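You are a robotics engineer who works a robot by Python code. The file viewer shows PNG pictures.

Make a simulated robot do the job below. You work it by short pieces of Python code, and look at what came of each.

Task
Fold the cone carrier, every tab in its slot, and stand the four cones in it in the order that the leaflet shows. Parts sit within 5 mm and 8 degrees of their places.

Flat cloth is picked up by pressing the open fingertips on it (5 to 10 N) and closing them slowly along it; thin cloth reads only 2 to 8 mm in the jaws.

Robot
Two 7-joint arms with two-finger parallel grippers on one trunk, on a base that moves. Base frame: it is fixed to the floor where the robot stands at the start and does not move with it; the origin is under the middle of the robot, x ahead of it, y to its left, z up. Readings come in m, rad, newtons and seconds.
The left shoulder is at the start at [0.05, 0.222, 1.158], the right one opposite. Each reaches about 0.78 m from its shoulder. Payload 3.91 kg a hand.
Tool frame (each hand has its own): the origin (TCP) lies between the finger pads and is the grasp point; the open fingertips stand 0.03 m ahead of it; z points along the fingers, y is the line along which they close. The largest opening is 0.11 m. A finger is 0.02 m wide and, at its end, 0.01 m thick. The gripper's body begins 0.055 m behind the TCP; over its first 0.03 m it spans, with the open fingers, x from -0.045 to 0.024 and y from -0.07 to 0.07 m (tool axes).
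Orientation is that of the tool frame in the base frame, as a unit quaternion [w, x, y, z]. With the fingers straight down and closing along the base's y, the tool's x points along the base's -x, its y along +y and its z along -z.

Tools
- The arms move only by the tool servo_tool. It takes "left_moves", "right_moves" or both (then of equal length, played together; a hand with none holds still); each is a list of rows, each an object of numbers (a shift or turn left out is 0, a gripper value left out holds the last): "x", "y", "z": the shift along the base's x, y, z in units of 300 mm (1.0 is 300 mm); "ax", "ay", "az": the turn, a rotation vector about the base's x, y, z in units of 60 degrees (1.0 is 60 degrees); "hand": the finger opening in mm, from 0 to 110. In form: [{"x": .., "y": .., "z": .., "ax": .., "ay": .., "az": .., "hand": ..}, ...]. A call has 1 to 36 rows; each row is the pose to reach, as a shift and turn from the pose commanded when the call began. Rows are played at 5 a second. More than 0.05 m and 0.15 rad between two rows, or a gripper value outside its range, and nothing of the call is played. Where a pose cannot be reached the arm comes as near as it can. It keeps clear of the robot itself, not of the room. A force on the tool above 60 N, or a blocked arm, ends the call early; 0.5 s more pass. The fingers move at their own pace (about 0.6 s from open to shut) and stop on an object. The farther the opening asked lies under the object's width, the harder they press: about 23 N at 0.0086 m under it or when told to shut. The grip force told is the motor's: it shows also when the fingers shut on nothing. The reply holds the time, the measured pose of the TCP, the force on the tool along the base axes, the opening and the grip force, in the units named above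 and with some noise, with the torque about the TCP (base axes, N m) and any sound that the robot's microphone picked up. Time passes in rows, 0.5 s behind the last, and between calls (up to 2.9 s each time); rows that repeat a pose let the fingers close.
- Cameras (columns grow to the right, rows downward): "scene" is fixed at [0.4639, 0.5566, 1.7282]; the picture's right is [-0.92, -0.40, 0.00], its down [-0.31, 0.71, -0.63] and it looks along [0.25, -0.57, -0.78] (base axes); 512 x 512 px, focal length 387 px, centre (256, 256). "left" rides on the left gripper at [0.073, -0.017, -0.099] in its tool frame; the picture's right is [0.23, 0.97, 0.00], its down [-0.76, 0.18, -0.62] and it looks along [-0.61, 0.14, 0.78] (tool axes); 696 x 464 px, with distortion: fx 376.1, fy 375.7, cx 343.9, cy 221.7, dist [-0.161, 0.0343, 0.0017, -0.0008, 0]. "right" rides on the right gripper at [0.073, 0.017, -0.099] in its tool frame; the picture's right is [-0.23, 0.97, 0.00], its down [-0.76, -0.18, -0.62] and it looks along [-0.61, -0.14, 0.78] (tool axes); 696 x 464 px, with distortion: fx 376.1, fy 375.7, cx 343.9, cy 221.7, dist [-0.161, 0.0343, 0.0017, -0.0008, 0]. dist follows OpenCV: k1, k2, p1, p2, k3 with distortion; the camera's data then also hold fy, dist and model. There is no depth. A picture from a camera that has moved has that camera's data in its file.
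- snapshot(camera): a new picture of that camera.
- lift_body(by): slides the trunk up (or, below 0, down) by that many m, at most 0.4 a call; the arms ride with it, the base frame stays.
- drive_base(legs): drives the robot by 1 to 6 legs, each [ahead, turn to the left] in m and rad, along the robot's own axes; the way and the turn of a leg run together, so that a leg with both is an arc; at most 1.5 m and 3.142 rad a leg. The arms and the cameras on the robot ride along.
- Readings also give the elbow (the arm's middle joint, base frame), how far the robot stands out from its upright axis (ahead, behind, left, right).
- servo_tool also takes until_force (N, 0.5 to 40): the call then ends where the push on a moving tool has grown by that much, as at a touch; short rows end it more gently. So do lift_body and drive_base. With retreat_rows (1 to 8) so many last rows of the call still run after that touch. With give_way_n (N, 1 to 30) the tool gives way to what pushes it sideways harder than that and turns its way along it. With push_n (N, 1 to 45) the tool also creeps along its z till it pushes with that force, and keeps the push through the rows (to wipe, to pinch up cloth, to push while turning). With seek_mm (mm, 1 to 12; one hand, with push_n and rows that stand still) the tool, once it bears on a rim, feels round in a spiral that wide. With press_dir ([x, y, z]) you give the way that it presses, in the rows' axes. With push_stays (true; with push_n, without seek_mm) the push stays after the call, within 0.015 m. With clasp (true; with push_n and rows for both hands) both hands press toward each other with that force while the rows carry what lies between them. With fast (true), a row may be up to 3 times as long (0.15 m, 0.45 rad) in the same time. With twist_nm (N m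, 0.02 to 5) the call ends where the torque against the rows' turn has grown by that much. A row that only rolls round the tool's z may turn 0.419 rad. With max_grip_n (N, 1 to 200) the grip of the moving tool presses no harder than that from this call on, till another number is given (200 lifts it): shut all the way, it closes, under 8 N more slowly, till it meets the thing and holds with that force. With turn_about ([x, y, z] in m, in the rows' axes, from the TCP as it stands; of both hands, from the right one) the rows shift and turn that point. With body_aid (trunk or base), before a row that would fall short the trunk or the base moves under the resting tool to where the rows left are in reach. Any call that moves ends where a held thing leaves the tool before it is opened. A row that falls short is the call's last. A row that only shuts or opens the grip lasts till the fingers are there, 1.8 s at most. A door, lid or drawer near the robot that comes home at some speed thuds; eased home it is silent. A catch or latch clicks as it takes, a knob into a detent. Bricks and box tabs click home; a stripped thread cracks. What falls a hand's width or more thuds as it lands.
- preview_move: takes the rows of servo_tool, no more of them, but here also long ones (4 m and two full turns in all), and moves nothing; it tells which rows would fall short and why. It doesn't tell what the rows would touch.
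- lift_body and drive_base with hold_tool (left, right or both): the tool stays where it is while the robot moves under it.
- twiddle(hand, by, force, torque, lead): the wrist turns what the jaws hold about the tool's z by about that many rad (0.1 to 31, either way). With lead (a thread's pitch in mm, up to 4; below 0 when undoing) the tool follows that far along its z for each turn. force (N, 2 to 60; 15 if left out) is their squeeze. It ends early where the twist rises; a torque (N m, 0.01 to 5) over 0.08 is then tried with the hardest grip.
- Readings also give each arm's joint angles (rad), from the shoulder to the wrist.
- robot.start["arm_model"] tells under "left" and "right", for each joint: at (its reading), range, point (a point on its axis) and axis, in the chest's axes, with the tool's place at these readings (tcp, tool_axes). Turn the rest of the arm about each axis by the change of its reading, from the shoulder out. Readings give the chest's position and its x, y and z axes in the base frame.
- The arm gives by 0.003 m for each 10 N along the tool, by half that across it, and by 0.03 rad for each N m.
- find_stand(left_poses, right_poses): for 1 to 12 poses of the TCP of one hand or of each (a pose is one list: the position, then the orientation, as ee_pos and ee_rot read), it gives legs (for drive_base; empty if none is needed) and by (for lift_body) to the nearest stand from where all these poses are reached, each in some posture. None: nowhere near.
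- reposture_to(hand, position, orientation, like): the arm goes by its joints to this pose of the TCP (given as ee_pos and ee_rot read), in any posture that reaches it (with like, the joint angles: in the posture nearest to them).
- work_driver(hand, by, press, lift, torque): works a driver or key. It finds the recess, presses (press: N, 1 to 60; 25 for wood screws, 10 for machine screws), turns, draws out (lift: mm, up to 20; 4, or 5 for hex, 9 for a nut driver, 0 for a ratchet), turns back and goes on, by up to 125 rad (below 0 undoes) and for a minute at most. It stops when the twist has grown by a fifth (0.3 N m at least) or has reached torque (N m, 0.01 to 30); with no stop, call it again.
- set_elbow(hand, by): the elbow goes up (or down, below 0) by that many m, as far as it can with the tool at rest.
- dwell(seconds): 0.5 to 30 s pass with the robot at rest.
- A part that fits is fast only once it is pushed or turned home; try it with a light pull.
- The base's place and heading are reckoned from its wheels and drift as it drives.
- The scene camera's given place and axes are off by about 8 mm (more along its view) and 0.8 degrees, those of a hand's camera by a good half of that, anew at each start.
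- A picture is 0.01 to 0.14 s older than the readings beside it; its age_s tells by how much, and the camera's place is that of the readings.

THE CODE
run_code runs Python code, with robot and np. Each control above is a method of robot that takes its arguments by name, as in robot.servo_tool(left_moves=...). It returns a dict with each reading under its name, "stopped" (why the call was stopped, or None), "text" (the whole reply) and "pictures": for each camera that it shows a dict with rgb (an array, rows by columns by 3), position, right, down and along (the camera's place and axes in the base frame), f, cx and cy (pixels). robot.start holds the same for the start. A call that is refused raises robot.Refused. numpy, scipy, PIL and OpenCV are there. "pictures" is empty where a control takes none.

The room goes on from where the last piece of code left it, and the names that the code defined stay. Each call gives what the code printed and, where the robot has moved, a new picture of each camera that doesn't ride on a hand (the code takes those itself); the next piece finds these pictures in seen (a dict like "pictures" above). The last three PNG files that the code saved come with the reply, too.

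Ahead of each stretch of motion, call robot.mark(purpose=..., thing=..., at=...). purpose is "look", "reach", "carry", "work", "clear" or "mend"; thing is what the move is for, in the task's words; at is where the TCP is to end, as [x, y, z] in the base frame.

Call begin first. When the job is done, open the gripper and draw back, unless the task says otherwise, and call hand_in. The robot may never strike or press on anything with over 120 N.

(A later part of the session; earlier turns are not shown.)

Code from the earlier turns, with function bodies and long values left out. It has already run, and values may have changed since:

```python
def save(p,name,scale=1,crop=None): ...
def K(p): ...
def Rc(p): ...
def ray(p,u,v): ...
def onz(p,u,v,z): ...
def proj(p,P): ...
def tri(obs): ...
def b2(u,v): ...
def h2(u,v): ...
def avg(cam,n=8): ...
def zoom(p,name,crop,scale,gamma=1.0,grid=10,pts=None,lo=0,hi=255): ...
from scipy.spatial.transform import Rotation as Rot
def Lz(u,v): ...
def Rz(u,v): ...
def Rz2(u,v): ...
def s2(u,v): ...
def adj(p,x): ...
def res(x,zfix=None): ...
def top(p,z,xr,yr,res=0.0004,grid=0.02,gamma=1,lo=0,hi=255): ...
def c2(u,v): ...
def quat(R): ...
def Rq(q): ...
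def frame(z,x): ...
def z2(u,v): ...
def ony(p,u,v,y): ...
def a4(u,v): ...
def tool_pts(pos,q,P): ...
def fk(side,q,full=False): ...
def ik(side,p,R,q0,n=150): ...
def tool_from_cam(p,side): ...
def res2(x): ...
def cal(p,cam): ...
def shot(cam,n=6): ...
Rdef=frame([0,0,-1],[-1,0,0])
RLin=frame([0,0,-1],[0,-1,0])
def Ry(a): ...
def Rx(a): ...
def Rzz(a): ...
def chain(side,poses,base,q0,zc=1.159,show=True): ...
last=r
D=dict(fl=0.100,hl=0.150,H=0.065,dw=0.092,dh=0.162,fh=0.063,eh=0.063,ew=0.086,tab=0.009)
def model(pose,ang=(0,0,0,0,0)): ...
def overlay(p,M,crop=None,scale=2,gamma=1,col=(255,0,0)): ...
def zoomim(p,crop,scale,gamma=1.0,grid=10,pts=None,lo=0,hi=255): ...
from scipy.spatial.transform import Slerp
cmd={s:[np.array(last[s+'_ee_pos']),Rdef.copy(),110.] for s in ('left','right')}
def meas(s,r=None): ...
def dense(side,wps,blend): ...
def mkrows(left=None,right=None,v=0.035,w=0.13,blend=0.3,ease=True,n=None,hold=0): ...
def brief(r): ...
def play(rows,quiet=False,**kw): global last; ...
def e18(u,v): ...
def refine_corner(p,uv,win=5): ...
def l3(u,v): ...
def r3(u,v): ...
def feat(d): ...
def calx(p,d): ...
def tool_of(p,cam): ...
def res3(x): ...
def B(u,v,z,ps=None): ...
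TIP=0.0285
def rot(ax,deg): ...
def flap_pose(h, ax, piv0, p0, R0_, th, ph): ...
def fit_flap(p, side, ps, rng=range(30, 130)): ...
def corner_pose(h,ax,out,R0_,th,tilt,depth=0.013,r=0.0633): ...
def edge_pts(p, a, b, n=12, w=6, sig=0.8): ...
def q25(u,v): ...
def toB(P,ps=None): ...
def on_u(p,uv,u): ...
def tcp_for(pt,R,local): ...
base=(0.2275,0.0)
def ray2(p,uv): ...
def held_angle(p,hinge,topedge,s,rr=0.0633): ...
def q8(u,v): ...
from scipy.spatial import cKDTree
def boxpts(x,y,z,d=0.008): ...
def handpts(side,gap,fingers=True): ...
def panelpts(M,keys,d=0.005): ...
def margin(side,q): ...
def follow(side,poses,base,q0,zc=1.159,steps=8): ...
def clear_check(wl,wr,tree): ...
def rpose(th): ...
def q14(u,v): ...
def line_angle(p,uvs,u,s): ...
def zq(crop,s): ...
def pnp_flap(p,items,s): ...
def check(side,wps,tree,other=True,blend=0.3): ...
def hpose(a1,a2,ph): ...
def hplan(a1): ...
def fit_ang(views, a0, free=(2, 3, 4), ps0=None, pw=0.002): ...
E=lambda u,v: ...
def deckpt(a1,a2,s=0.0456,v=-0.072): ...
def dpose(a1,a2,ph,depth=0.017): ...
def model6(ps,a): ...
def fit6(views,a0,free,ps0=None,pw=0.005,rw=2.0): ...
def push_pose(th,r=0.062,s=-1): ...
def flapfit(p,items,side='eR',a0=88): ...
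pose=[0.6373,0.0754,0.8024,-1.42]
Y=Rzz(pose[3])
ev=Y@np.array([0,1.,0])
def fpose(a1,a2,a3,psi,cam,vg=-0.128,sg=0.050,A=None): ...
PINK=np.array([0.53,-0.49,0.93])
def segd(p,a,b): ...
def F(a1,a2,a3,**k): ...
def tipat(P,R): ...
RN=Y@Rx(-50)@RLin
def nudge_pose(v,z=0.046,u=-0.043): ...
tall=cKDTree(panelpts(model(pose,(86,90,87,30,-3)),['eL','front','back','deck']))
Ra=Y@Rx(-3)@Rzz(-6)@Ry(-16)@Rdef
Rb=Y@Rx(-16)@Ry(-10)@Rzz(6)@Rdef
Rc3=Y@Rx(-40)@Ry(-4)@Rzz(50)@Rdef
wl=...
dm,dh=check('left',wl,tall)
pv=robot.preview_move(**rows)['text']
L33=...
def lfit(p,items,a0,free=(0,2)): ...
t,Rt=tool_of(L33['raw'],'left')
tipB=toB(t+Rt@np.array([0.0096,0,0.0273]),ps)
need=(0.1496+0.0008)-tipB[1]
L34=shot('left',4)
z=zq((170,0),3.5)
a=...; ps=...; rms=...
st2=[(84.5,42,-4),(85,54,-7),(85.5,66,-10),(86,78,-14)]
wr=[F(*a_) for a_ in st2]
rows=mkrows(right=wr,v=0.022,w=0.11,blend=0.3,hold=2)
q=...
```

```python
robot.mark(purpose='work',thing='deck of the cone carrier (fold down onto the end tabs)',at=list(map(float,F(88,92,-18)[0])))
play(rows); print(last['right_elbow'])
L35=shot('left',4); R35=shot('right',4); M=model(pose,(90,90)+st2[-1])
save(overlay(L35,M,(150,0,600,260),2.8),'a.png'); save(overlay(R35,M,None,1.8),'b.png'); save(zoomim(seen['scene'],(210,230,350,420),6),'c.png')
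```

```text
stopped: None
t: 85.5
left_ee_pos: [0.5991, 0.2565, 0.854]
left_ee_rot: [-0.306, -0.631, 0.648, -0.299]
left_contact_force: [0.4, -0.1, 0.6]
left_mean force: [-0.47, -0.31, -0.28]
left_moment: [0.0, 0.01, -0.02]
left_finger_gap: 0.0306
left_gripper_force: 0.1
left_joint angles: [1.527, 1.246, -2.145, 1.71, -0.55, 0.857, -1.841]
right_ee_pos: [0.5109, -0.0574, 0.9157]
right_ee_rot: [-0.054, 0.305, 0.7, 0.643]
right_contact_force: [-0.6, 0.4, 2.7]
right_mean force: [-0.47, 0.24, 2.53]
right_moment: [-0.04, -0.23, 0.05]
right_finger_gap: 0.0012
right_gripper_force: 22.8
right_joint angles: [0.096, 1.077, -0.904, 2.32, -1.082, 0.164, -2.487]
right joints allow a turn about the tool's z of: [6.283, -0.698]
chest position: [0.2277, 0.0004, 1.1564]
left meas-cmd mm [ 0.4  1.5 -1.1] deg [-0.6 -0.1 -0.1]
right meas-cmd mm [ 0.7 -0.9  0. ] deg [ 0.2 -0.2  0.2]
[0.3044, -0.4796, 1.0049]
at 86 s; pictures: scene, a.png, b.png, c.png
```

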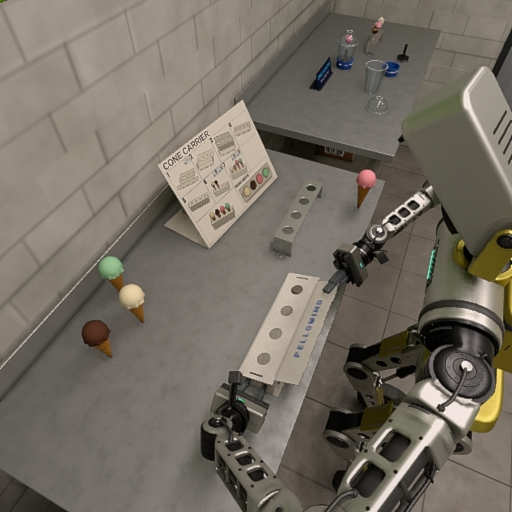

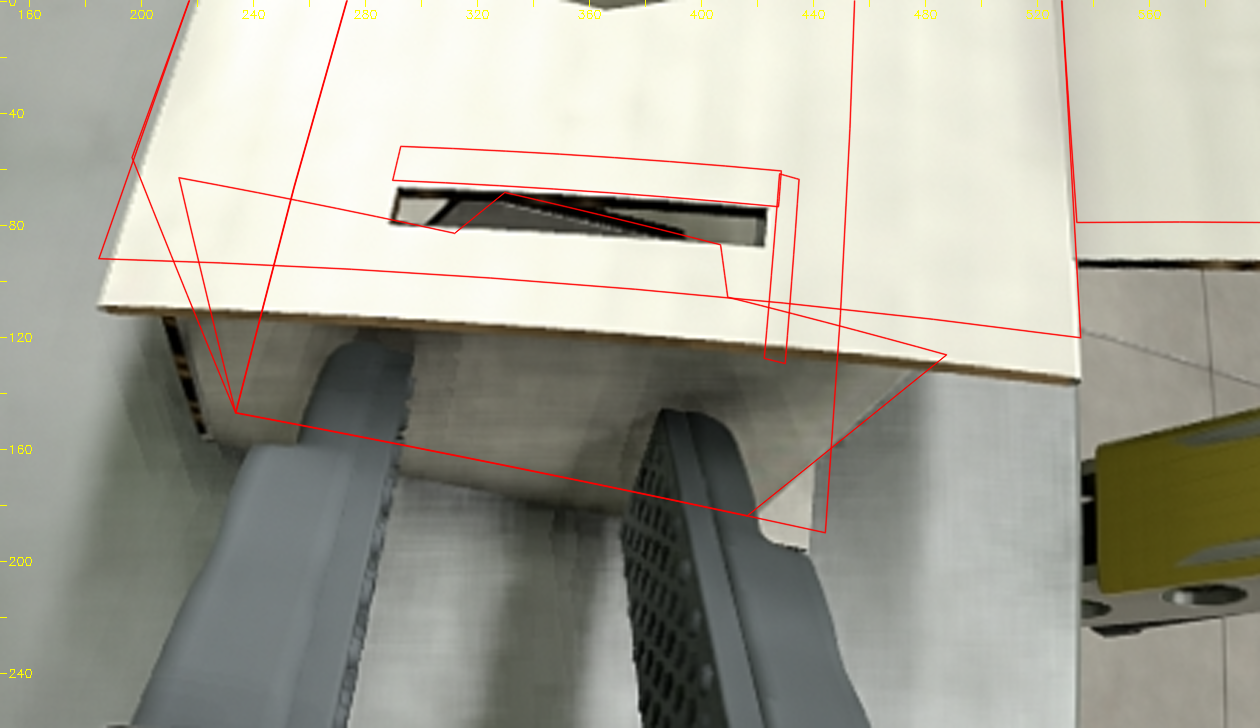

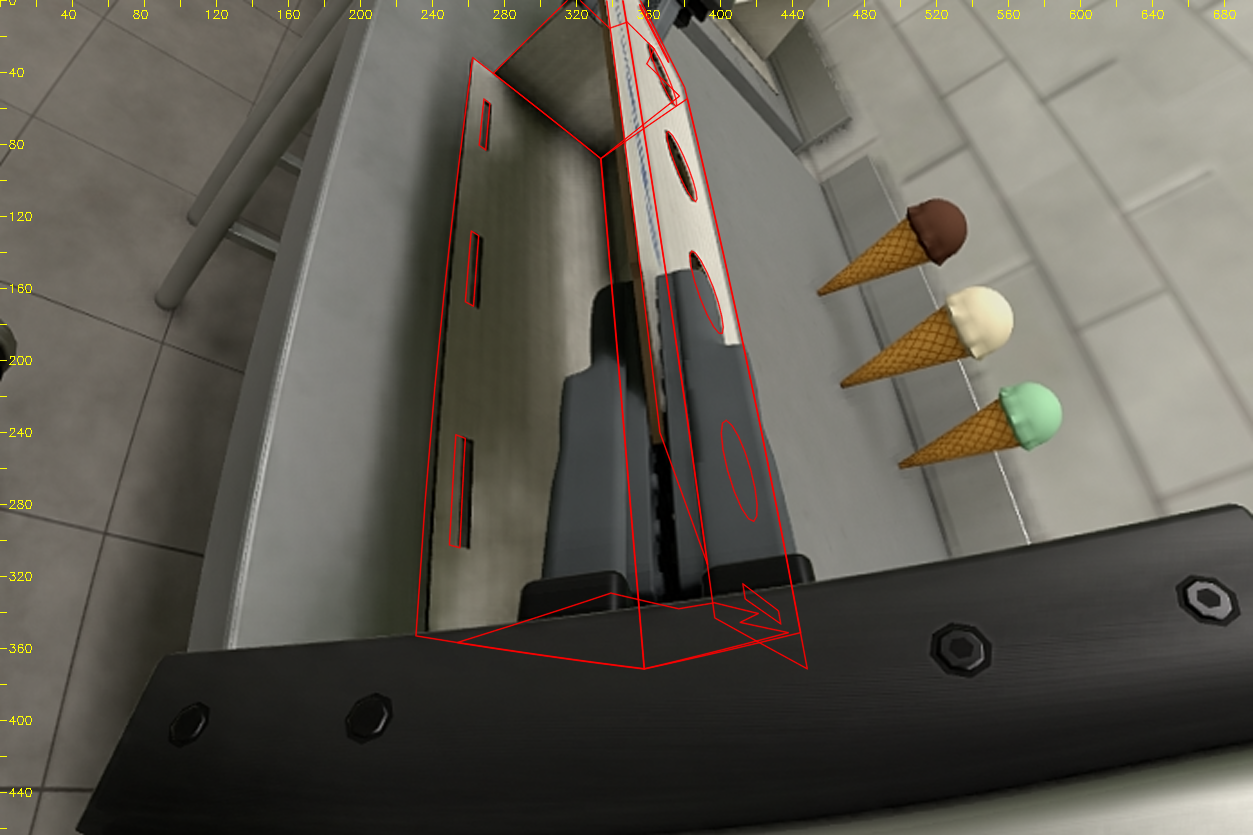

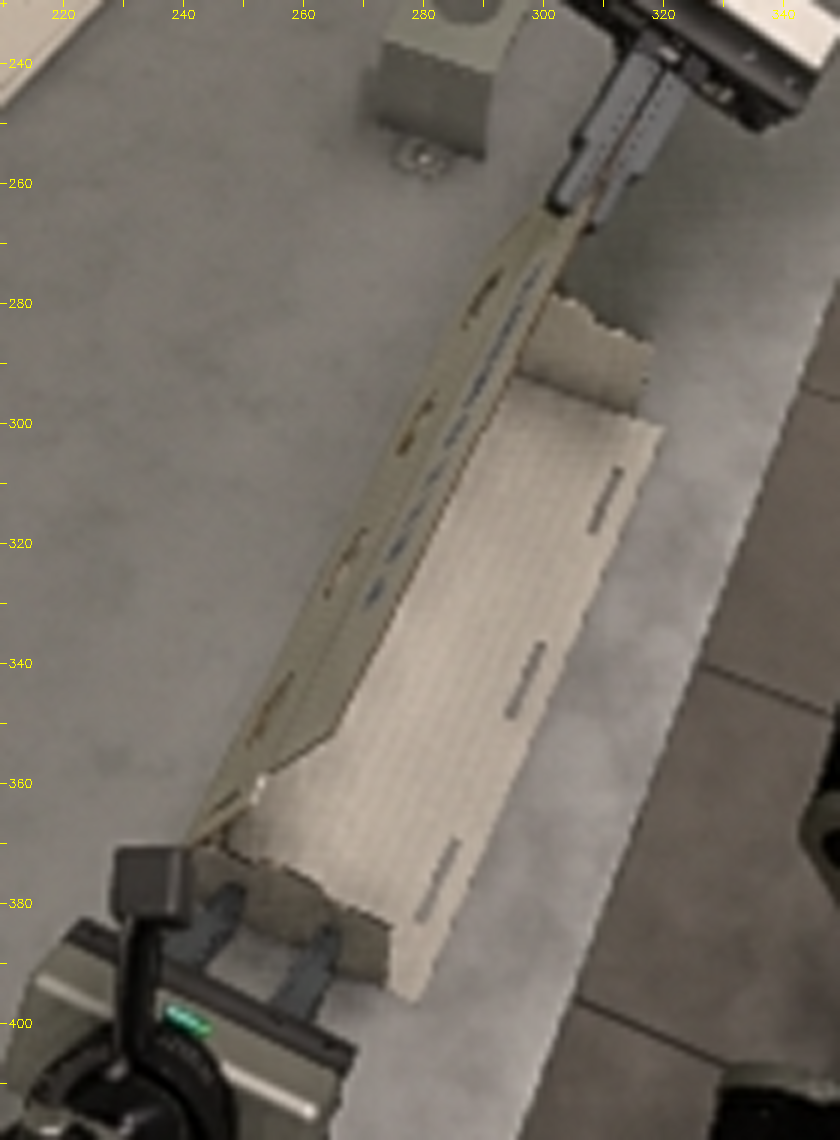

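```python
play(mkrows(left=[(cmd['left'][0]+ev*0.005,RN)],n=1),quiet=True)
L36=shot('left',4); R36=shot('right',4)
save(np.vstack([zoomim(L35,(170,40,560,220),3.3,gamma=1.2),zoomim(L36,(170,40,560,220),3.3,gamma=1.2)]),'a.png')
save(zoomim(L36,(280,40,440,100),8,gamma=0.7),'b.png')
```

```text
left meas-cmd mm [ 1.9  1.7 -1.8] deg [-0.7 -0.2  0.1]
right meas-cmd mm [ 0.8 -0.9  0. ] deg [ 0.2 -0.1  0.1]
at 86 s; pictures: scene, a.png, b.png
```

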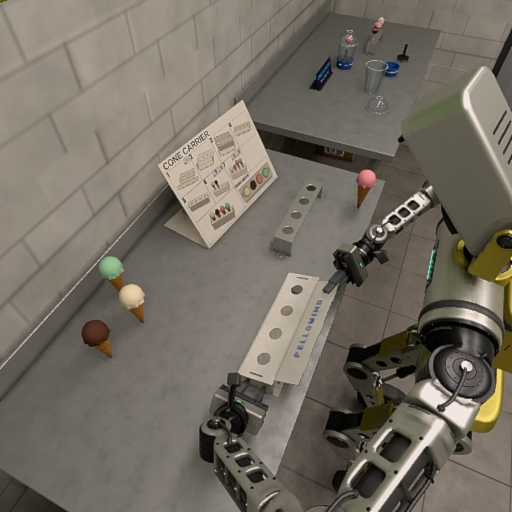

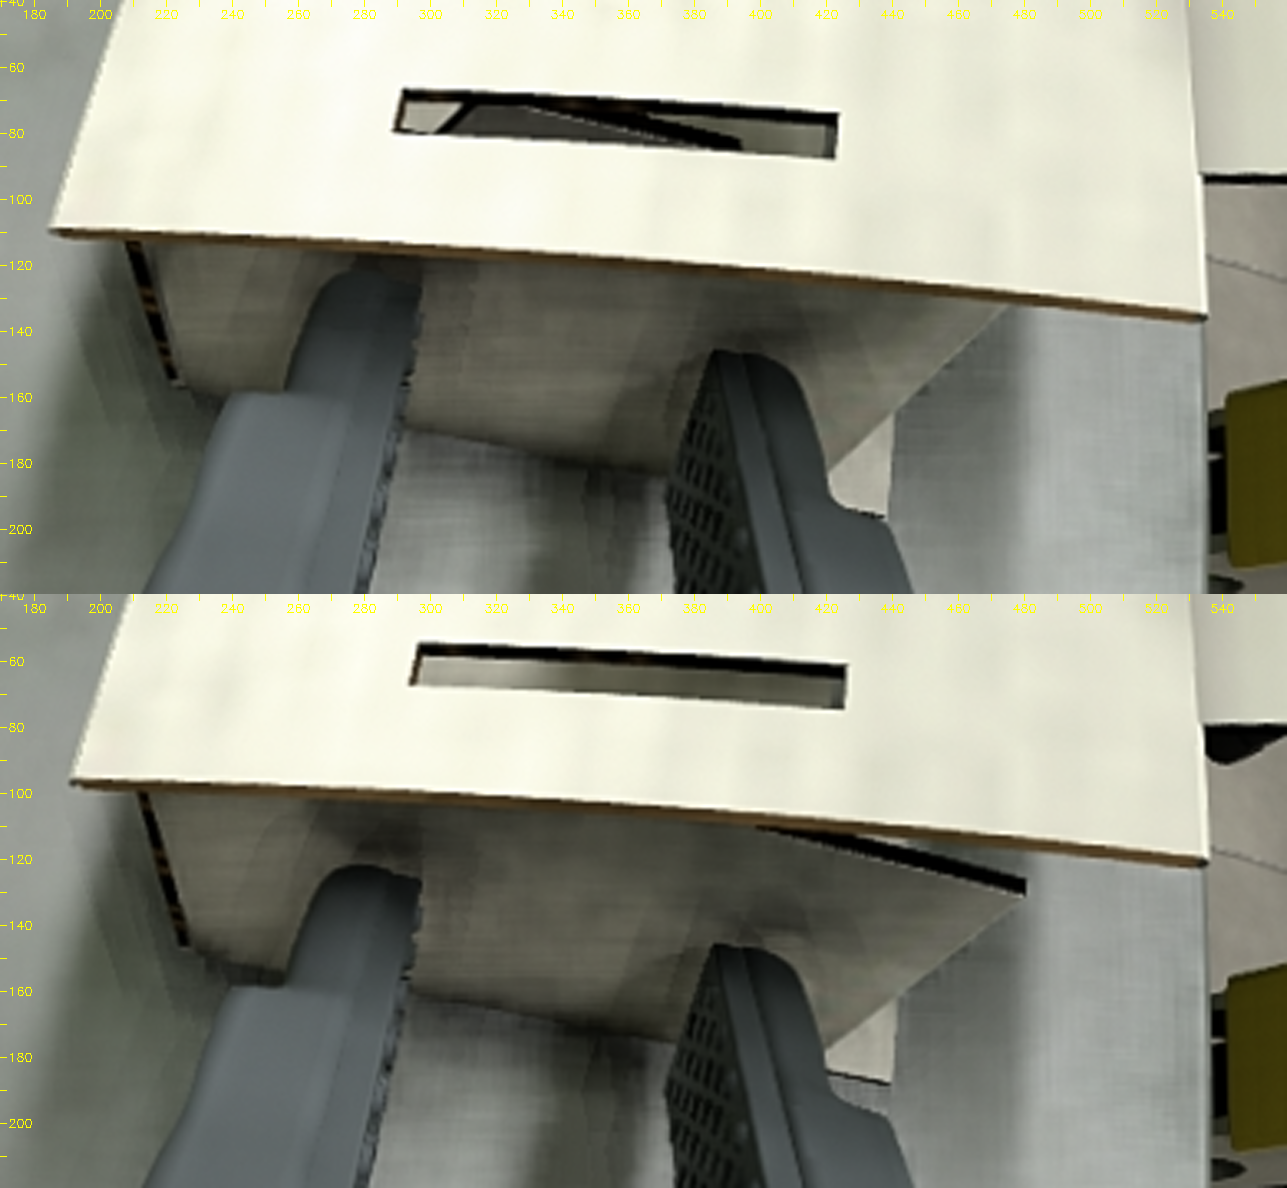

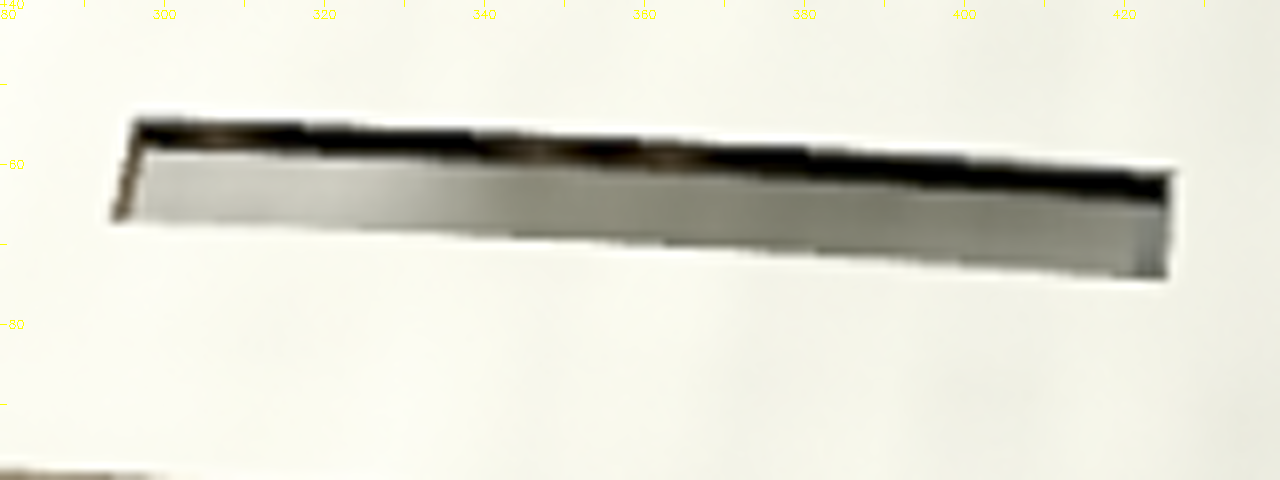

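```python
za=zq((170,40),3.3); zb=lambda u,v: za(u,v-594)
a,ps,rms=fit6([(L36,[('floor',3,zb(892,1083)),('eL',6,zb(1025,886)),('deck',3,zb(71,782)),('deck',2,zb(1207,862)),('floor',2,zb(186,946)),('ds1','c',zb(630,677)+[0,1.2])])],[89,90,86,78,-14],(0,2,3),rw=0.15); print(a,ps,rms)
save(overlay(L36,model6(ps,a),(150,0,600,260),2.8),'a.png')
a5,ps5,rms=fit6([(L35,[('floor',3,za(886,515)),('eL',4,za(741,143)),('deck',3,za(51,233)),('deck',2,za(1207,318)),('floor',2,za(176,381)),('ds1','c',za(617,123)+[0,1.2])])],[89,90,86,78,-14],(0,2,3),rw=0.15); print(a5,ps5,rms)
print(robot.dwell.__doc__ if hasattr(robot.dwell,'__doc__') else '')
```

```text
[ 88.5218  90.      89.0502  75.4756 -14.    ] [ 0.6425  0.0785  0.8022 -0.6039 -0.0177 -0.0008] 0.9438101184425116
[ 94.2169  90.      89.491   74.5329 -14.    ] [ 0.6424  0.0797  0.8014 -0.6837 -0.0729  0.0534] 0.7462634941746953
None
at 86 s; pictures: a.png
```

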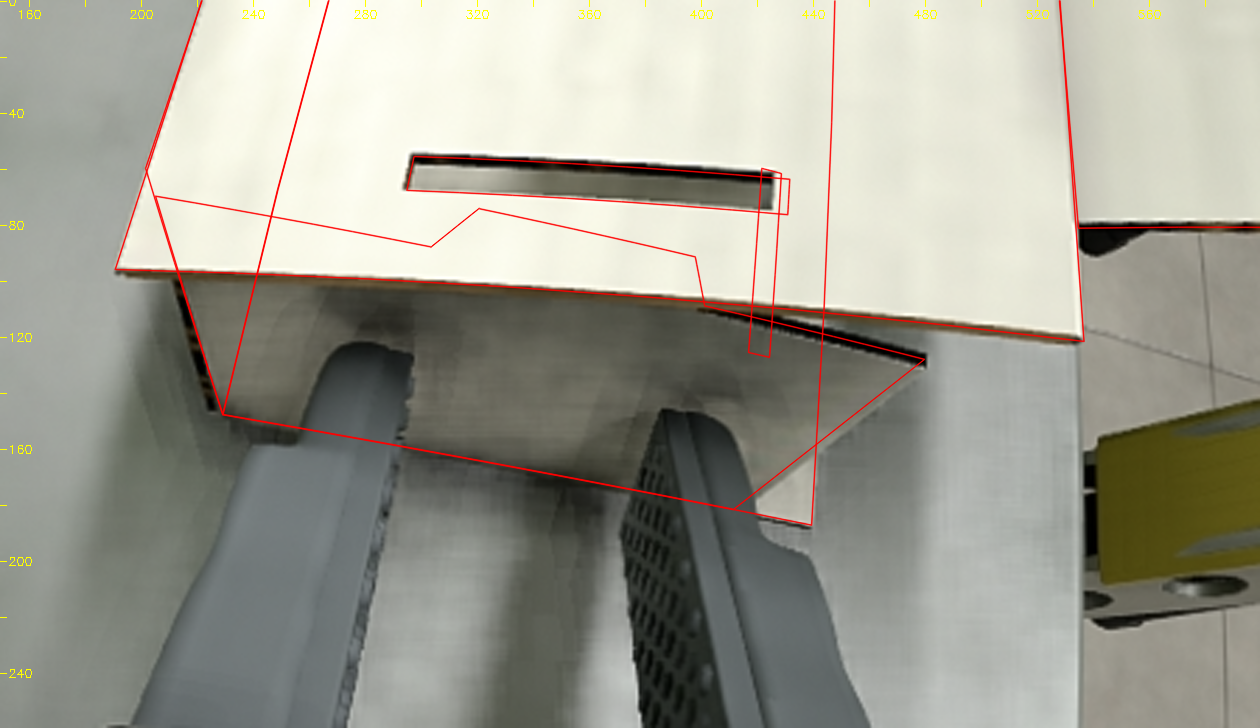

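```python
pm,Rm=meas('right')
for yw in (-0.65,-1.0,-1.42):
    pose=[0.6424+0.15*np.radians(yw+0.65),0.079,0.8022,yw]; Y=Rzz(pose[3]); axB=-(Y@np.array([0,1.,0])); eu=Y@np.array([1.,0,0]); ev=Y@np.array([0,1.,0])
    p,R=F(89.2,75.2,-14.4); print(yw,pose,(pm-p)*1000,np.degrees(Rot.from_matrix(Rm@R.T).as_rotvec()))
```

```text
-0.65 [np.float64(0.6424), 0.079, 0.8022, -0.65] [-2.249  -2.8565  0.6809] [ 0.1848 -0.133  -0.6549]
-1.0 [np.float64(0.6414837021427029), 0.079, 0.8022, -1.0] [-0.5194 -3.648   0.6809] [ 0.1844 -0.1335 -0.3049]
-1.42 [np.float64(0.6403841447139466), 0.079, 0.8022, -1.42] [ 1.5498 -4.6042  0.6809] [ 0.1839 -0.1342  0.1151]
at 86 s; pictures: none, as the robot has not moved
```

```python
pose=[0.6412,0.079,0.8022,-1.1]; Y=Rzz(pose[3]); axB=-(Y@np.array([0,1.,0])); eu=Y@np.array([1.,0,0]); ev=Y@np.array([0,1.,0])
t,Rt=tool_of(L36['raw'],'left'); tipB=toB(t+Rt@np.array([0.0096,0,0.0273]),ps); print(tipB)
t5,Rt5=tool_of(L35['raw'],'left'); print(toB(t5+Rt5@np.array([0.0096,0,0.0273]),ps5))
play(mkrows(left=[(cmd['left'][0]-ev*0.0012,RN)],n=1),quiet=True)
L37=shot('left',4)
p_ref,R_ref=F(89.2,75.2,-14.4); c_ref=(cmd['right'][0].copy(),cmd['right'][1].copy())
def Frel(a1,a2,a3):
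    p,R=F(a1,a2,a3); return c_ref[0]+p-p_ref, R@R_ref.T@c_ref[1]
rows=mkrows(right=[Frel(89,79,-15.5),Frel(89,84,-16.5)],n=4,ease=False,hold=1)
play(rows,until_force=3)
L38=shot('left',4)
save(np.vstack([zoomim(L37,(170,30,560,200),3.3,gamma=1.2),zoomim(L38,(170,30,560,200),3.3,gamma=1.2)]),'a.png')
S38=shot('scene',6); save(zoomim(S38,(225,255,345,400),7),'b.png')
```

```text
[-0.0449  0.1535  0.0407]
[-0.0458  0.1492  0.0405]
left meas-cmd mm [-0.2  1.7 -1.1] deg [-0.6 -0.1 -0.1]
right meas-cmd mm [ 0.9 -1.  -0.1] deg [ 0.1 -0.2  0.2]
stopped: None
t: 87.7
left_ee_pos: [0.5987, 0.2605, 0.8541]
left_ee_rot: [-0.306, -0.631, 0.648, -0.299]
left_contact_force: [-0.1, -1.0, -0.2]
left_moment: [-0.03, 0.01, 0.0]
left_finger_gap: 0.0306
left_gripper_force: 0.0
left_joint angles: [1.525, 1.251, -2.142, 1.703, -0.55, 0.867, -1.845]
right_ee_pos: [0.506, -0.0559, 0.8967]
right_ee_rot: [-0.013, 0.27, 0.703, 0.658]
right_contact_force: [-0.2, -0.7, 2.7]
right_moment: [0.0, -0.26, -0.01]
right_finger_gap: 0.0012
right_gripper_force: 23.0
right_joint angles: [-0.124, 0.965, -0.719, 2.26, -1.044, 0.262, -2.749]
right joints allow a turn about the tool's z of: [6.283, -0.524]
chest position: [0.2277, 0.0003, 1.1564]
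left meas-cmd mm [-0.1  1.7 -1. ] deg [-0.6 -0.1 -0.1]
right meas-cmd mm [ 0.7  0.5 -0.8] deg [ 0.1 -0.1  0. ]
at 88 s; pictures: scene, a.png, b.png
```

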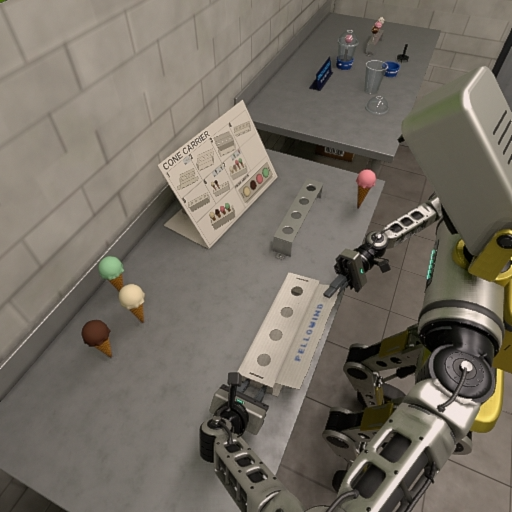

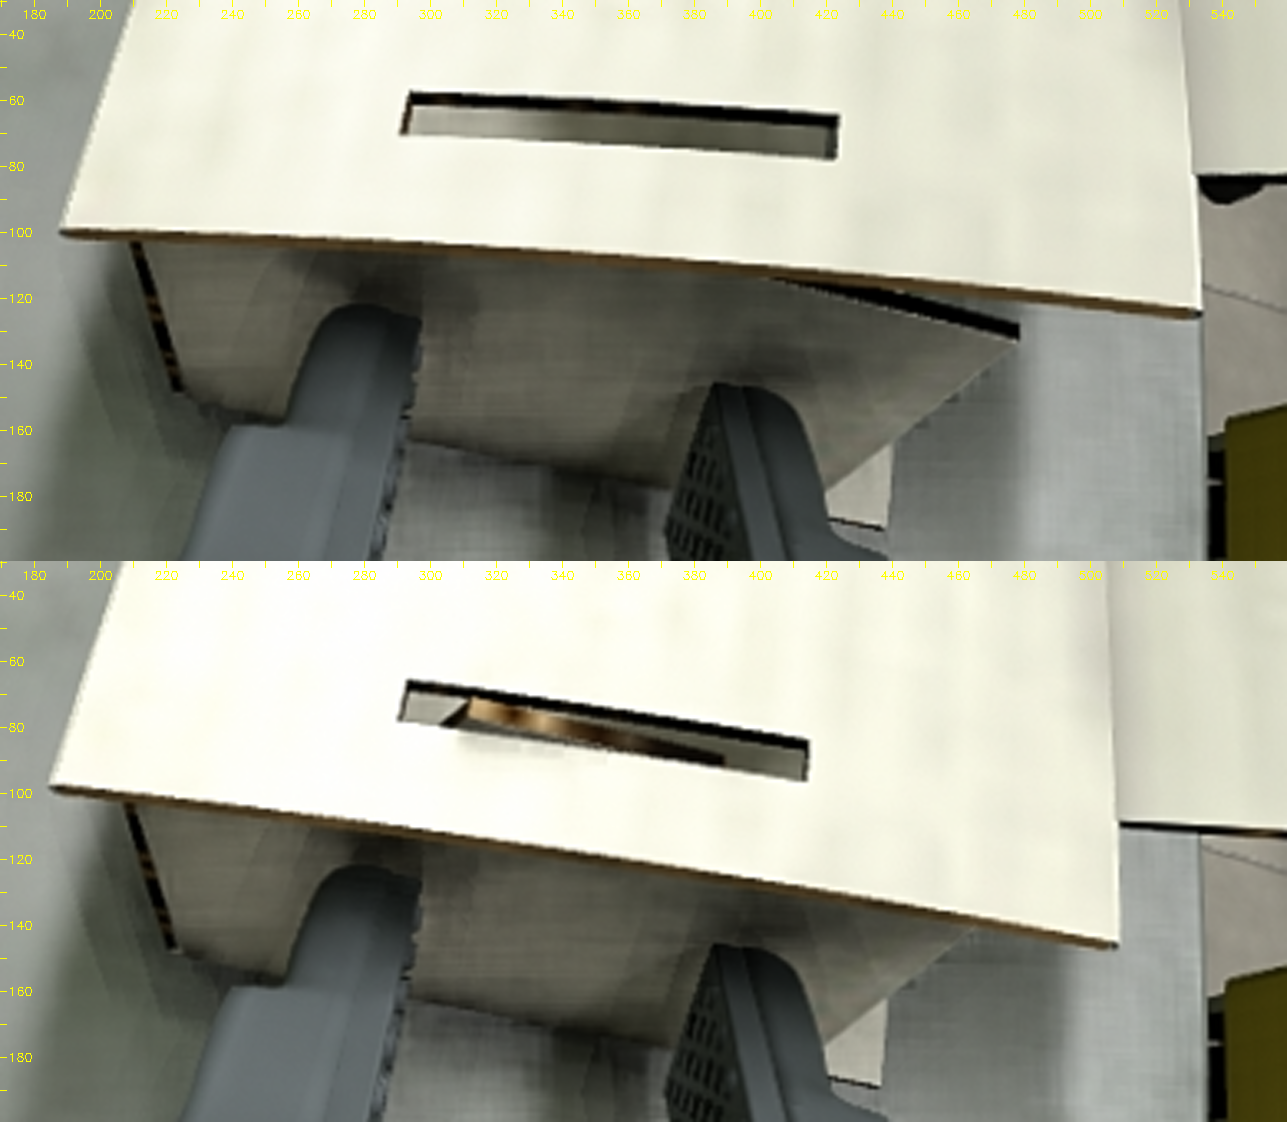

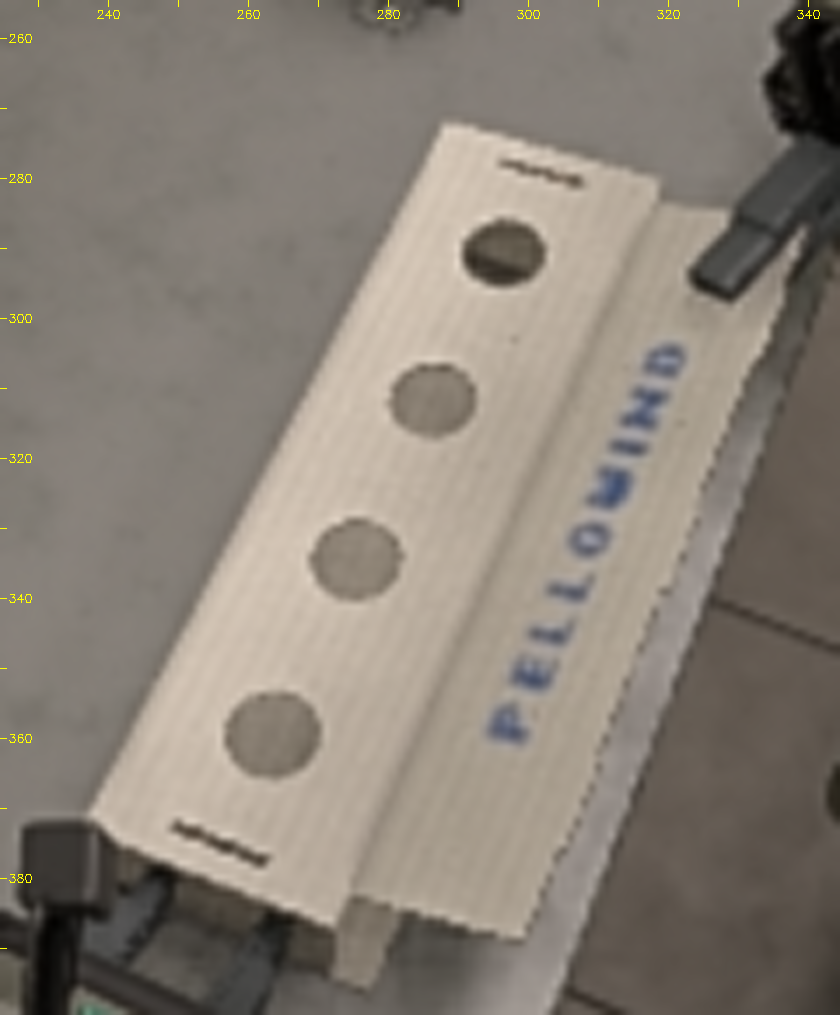

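```python
rows=mkrows(right=[Frel(89.5,88,-18),Frel(89.8,91.7,-20)],n=4,ease=False,hold=2); print(robot.preview_move(**rows)['text'])
play(rows,until_force=4)
L39=shot('left',4); R39=shot('right',4)
save(zoomim(L39,(170,30,560,200),3.3,gamma=1.2),'a.png')
S39=shot('scene',6); save(zoomim(S39,(225,255,345,400),7),'b.png'); save(R39,'c.png',1.6)
```

```text
every row is in reach
stopped: None
t: 89.1
left_ee_pos: [0.5986, 0.2604, 0.8541]
left_ee_rot: [-0.306, -0.631, 0.648, -0.299]
left_contact_force: [0.0, 0.2, -0.7]
left_mean force: [0.27, -0.48, 0.27]
left_moment: [0.04, -0.04, 0.02]
left_finger_gap: 0.0306
left_gripper_force: 0.2
left_joint angles: [1.531, 1.255, -2.142, 1.709, -0.553, 0.869, -1.84]
right_ee_pos: [0.5037, -0.0568, 0.8804]
right_ee_rot: [0.019, 0.241, 0.704, 0.668]
right_contact_force: [0.3, -0.5, 3.4]
right_mean force: [-0.77, -0.08, 3.5]
right_moment: [0.1, -0.25, 0.08]
right_finger_gap: 0.0012
right_gripper_force: 23.3
right_joint angles: [-0.298, 0.817, -0.538, 2.208, -1.136, 0.408, -2.848]
right joints allow a turn about the tool's z of: [6.283, -0.349]
chest position: [0.2273, 0.0006, 1.1533]
left meas-cmd mm [-0.2  1.6 -1. ] deg [-0.6 -0.1 -0.1]
right meas-cmd mm [ 1.4 -0.5  0.2] deg [-0.1 -0.2 -0.1]
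at 89 s; pictures: scene, a.png, b.png, c.png
```

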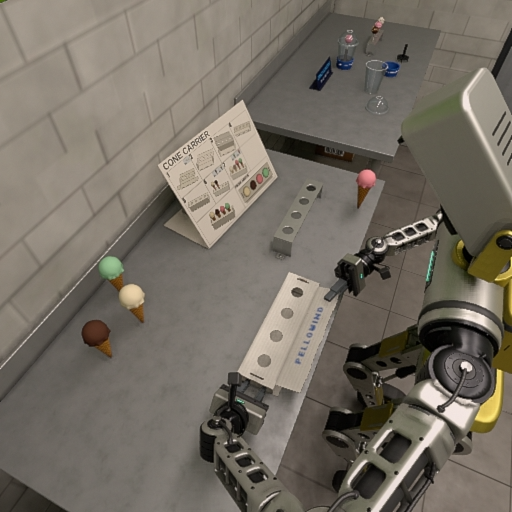

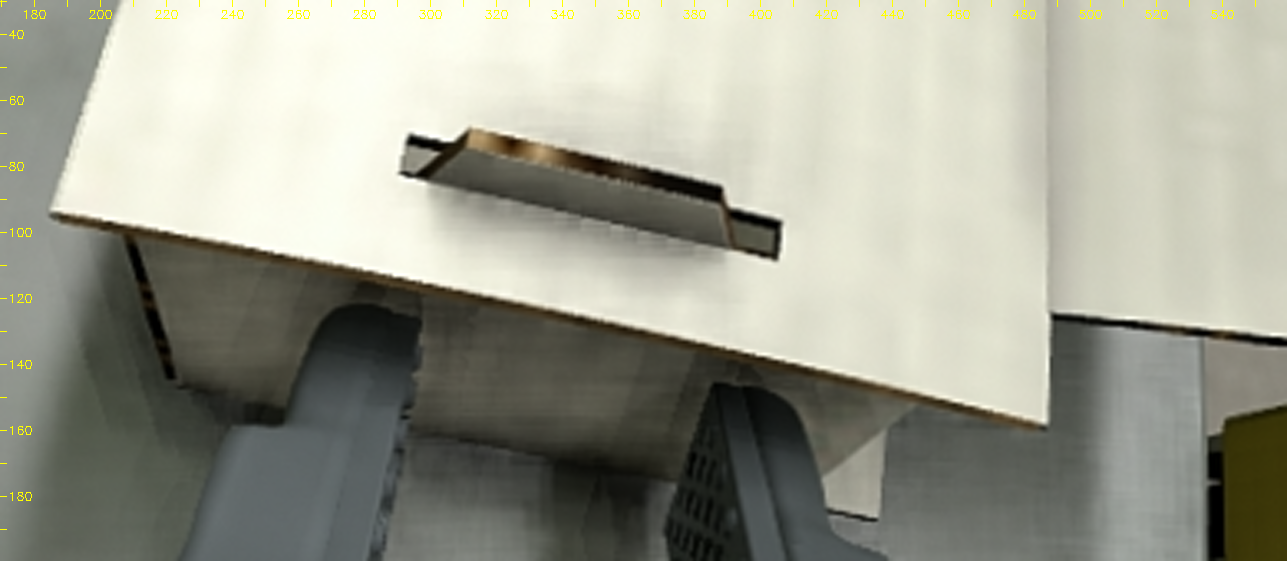

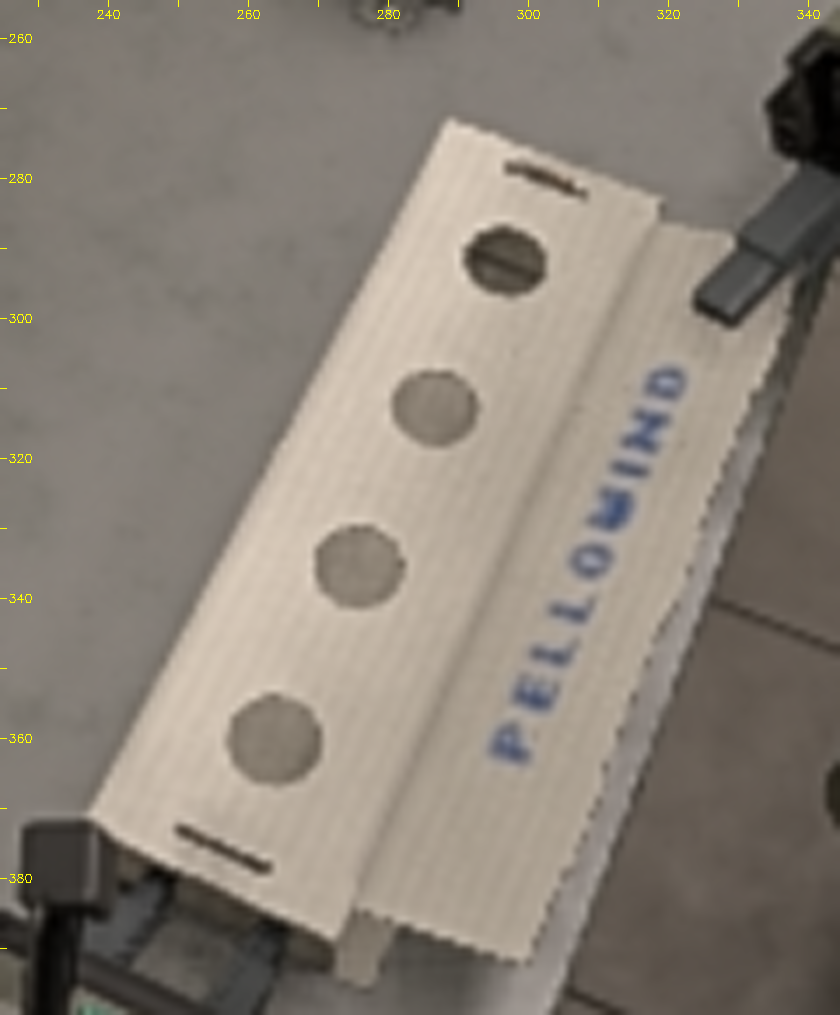

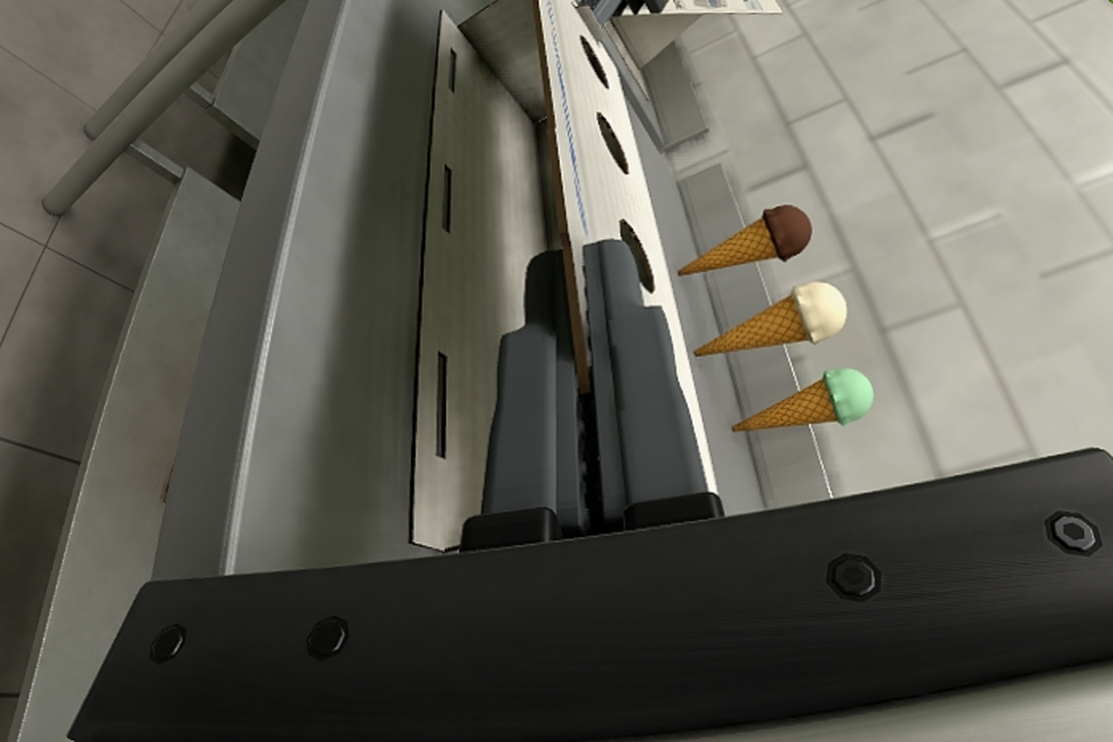

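```python
print([l for l in last['text'].split('\n') if 'sound' in l or 'heard' in l or 'click' in l], [k for k in last if 'sound' in k or 'heard' in k])
cmd['left'][0]=cmd['left'][0]+[0,0.0015,-0.001]
RP=Y@Rx(-28)@RLin
def edge_at(P,R): return B(*P)-R@np.array([-0.01,0,TIP])
R1_=Y@Rx(-46)@RLin; R2_=Y@Rx(-36)@RLin
wl=[(edge_at((-0.046,0.192,0.062),R1_),R1_),(edge_at((-0.050,0.165,0.098),R2_),R2_),(edge_at((-0.052,0.085,0.088),RP),RP),(edge_at((-0.052,0.074,0.070),RP),RP)]
tall=cKDTree(panelpts(model(pose,(90,90,90,90,-20)),['eL','front','back','deck']))
dm,dh=check('left',wl,tall); print(dm.round(3),dh.min())
rows=mkrows(left=wl,v=0.028,w=0.13); pv=robot.preview_move(**rows)['text']; print(len(rows['left_moves']),pv)
if pv.startswith('every') and dm[2:-3].min()>0.007:
    robot.mark(purpose='work',thing='deck of the cone carrier (press home and hold)',at=list(map(float,edge_at((-0.052,0.074,0.065),RP))))
    play(rows,quiet=True)
    play({'left_moves':[{}]*5},push_n=12,push_stays=True,press_dir=[0,0,-1])
    L40=shot('left',4); save(overlay(L40,model(pose,(90,90,90,90,-20)),None,1.8),'a.png')
```

```text
[] []
[0.003 0.007 0.009 0.007 0.007 0.012 0.016 0.019 0.02  0.022 0.024 0.026 0.025 0.023 0.025 0.027 0.026 0.024 0.022 0.019 0.016 0.014 0.01  0.008
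 0.005] 0.17337182735687415
9 every row is in reach
left meas-cmd mm [ 1.2 -0.2 -0.2] deg [-0.9  0.   0.1]
right meas-cmd mm [ 1.5 -0.3  0.2] deg [-0.  -0.1  0. ]
stopped: None
t: 92.4
left_ee_pos: [0.5928, 0.1582, 0.8969]
left_ee_rot: [-0.177, -0.677, 0.692, -0.178]
left_contact_force: [-2.7, 1.8, 13.1]
left_mean force: [-1.92, 1.81, 9.37]
left_still pressing with: 12
left_moment: [0.0, 0.06, 0.05]
left_finger_gap: 0.0303
left_gripper_force: 0.0
left_joint angles: [1.78, 1.03, -2.154, 2.086, -1.309, 0.757, -0.764]
right_ee_pos: [0.5037, -0.0566, 0.8804]
right_ee_rot: [0.02, 0.241, 0.703, 0.669]
right_contact_force: [1.0, 1.7, 2.3]
right_mean force: [0.95, 0.41, 3.08]
right_moment: [0.1, -0.28, -0.01]
right_finger_gap: 0.0012
right_gripper_force: 23.2
right_joint angles: [-0.297, 0.815, -0.538, 2.206, -1.138, 0.407, -2.848]
left joints allow a turn about the tool's z of: [2.269, -3.84]
chest position: [0.2269, -0.001, 1.1545]
left meas-cmd mm [0. 0. 0.] deg [0. 0. 0.]
right meas-cmd mm [ 1.4 -0.3  0.2] deg [ 0.1 -0.3 -0.2]
at 92 s; pictures: scene, a.png
```

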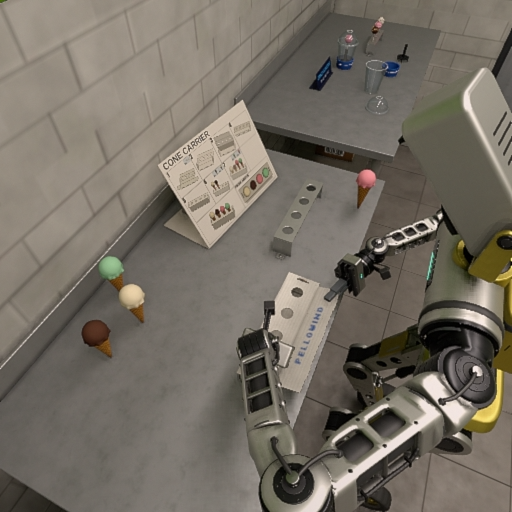

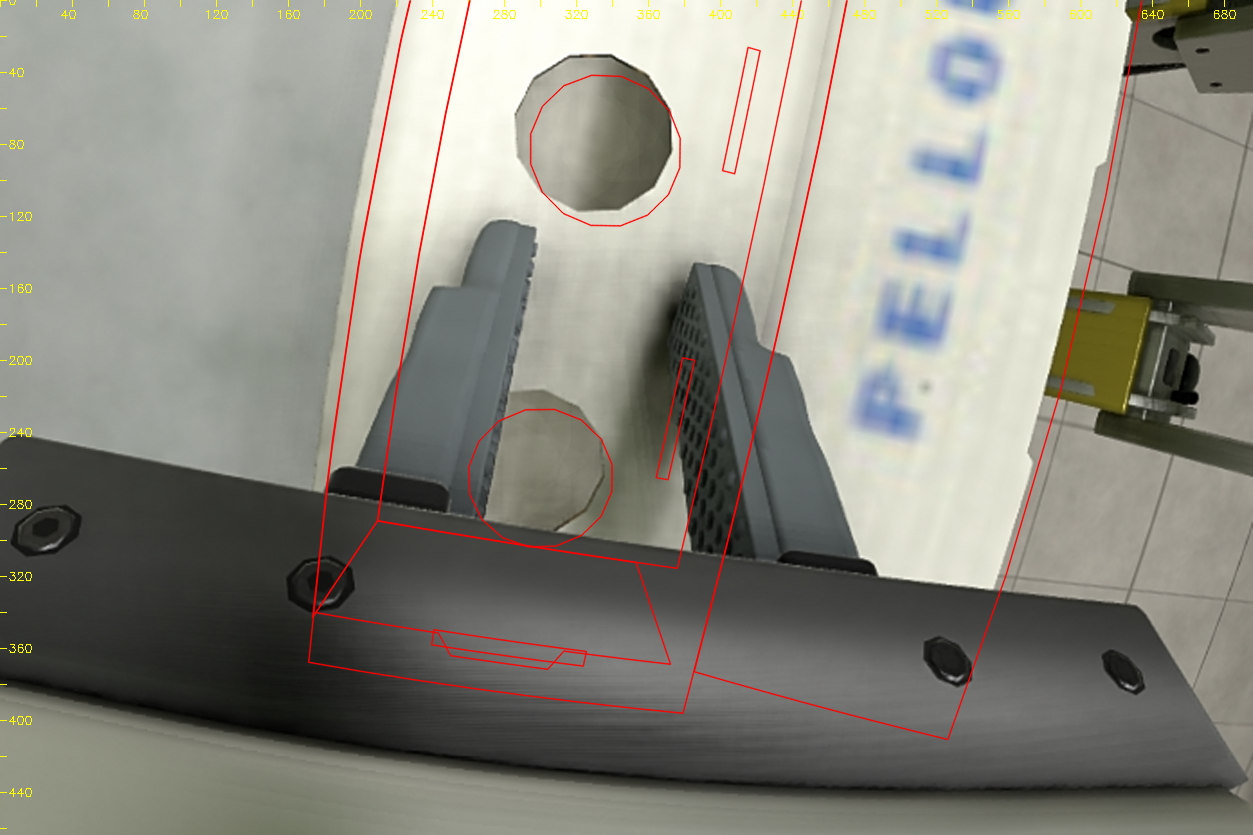

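```python
D['dw']=0.0900
a,ps,rms=fit6([(L40,[('h2','c',E(594,133)),('h3','c',E(534,461))]),(R39,[('floor',3,np.array([442,11])/1.6-.5),('floor',0,np.array([413,543])/1.6-.5),('s0','c',np.array([442,405])/1.6-.5),('s1','c',np.array([448,198])/1.6-.5)])],[90,90,90,90,-20],(3,),rw=0.15); print(a,ps,rms)
pose=[ps[0],ps[1],0.8022,ps[3]]; Y=Rzz(pose[3]); axB=-(Y@np.array([0,1.,0])); eu=Y@np.array([1.,0,0]); ev=Y@np.array([0,1.,0])
H3=np.array([-0.090,0.0640])
VP=-0.035
def wallpush(h3,pit,s=0.046,off=0.0):
    d=np.array([-np.cos(np.radians(h3)),-np.sin(np.radians(h3))]); n=np.array([-np.sin(np.radians(h3)),np.cos(np.radians(h3))])
    c=H3+s*d+(0.0008+off)*n; R=rot(axB,pit)@Y@Rdef
    return B(c[0],VP,c[1])-R@np.array([-0.01,0,TIP]),R
cmd['right'][0]=cmd['right'][0]+[0.001,-0.0003,0]
pc,Rc_=cmd['right'][0].copy(),cmd['right'][1].copy()
p0,R0_=wallpush(0,0,off=0.012)
Rmid=Slerp([0,1],Rot.from_matrix([Rc_,R0_]))([0.12,0.65]).as_matrix()
wr=[(pc-Rc_[:,2]*0.052+[0,0,0.002],Rc_,34),(pc-Rc_[:,2]*0.062+[0,0,0.045],Rmid[0],30),([0.50,-0.03,0.95],Rmid[1],24),(p0,R0_,20)]
sv=cmd['right'][2]; cmd['right'][2]=34.
tall=cKDTree(panelpts(model(pose,(90,90,90,90,-4)),['eR','front','deck']))
dm,dh=check('right',wr,tall); print(dm.round(3),dh.min())
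rows=mkrows(right=wr,v=0.03,w=0.13); print(len(rows['right_moves']),robot.preview_move(**rows)['text'])
chain('right',[w[:2] for w in wr]+[wallpush(45,8),wallpush(92,20)],base,last['right_joint angles'],zc=1.1545)
cmd['right'][2]=sv
```

```text
[ 90.      90.      90.      90.6659 -20.    ] [ 0.6432  0.076   0.8009 -0.8715  0.022   0.0008] 0.4710986548401582
[0.005 0.004 0.004 0.004 0.004 0.003 0.003 0.008 0.012 0.016 0.022 0.028 0.03  0.03  0.03  0.032 0.035 0.038 0.038 0.035 0.03  0.024 0.018 0.012
 0.007] 0.04465771618565238
16 right hand would fall short: row 6, 7, 8, 9, 10, 11, 12, 13 (row 6: joint 4 at its end (1 is at the shoulder); short by 0.007 m and 0.07 rad; another posture of the arm reaches the last pose; with body_aid the robot looks for a place from which the rows are in reach)
right [ 0.485 -0.105  0.888] [-0.56  0.84 -0.23  2.24 -1.    0.58 -2.97] err 0.0002 elbow [ 0.19 -0.44  0.97]
right [ 0.482 -0.114  0.932] [-0.52  1.19 -0.2   2.45 -1.11  0.39 -2.66] err 0.0002 elbow [ 0.24 -0.5   1.05]
right [ 0.5  -0.03  0.95] [ 0.74  0.59 -0.94  2.45 -2.02  1.6  -1.42] err 0.0000 elbow [ 0.46 -0.37  0.97]
right [0.497 0.043 0.908] [ 0.99  0.07 -1.31  2.   -2.05  1.97 -1.37] err 0.0000 elbow [ 0.53 -0.22  0.99]
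right [0.506 0.043 0.861] [ 0.96  0.11 -1.47  2.   -2.27  1.86 -1.38] err 0.0001 elbow [ 0.52 -0.23  0.98]
right [0.534 0.043 0.844] [ 0.99  0.12 -1.59  1.99 -2.48  1.8  -1.37] err 0.0000 elbow [ 0.53 -0.24  0.99]
at 92 s; pictures: scene
```

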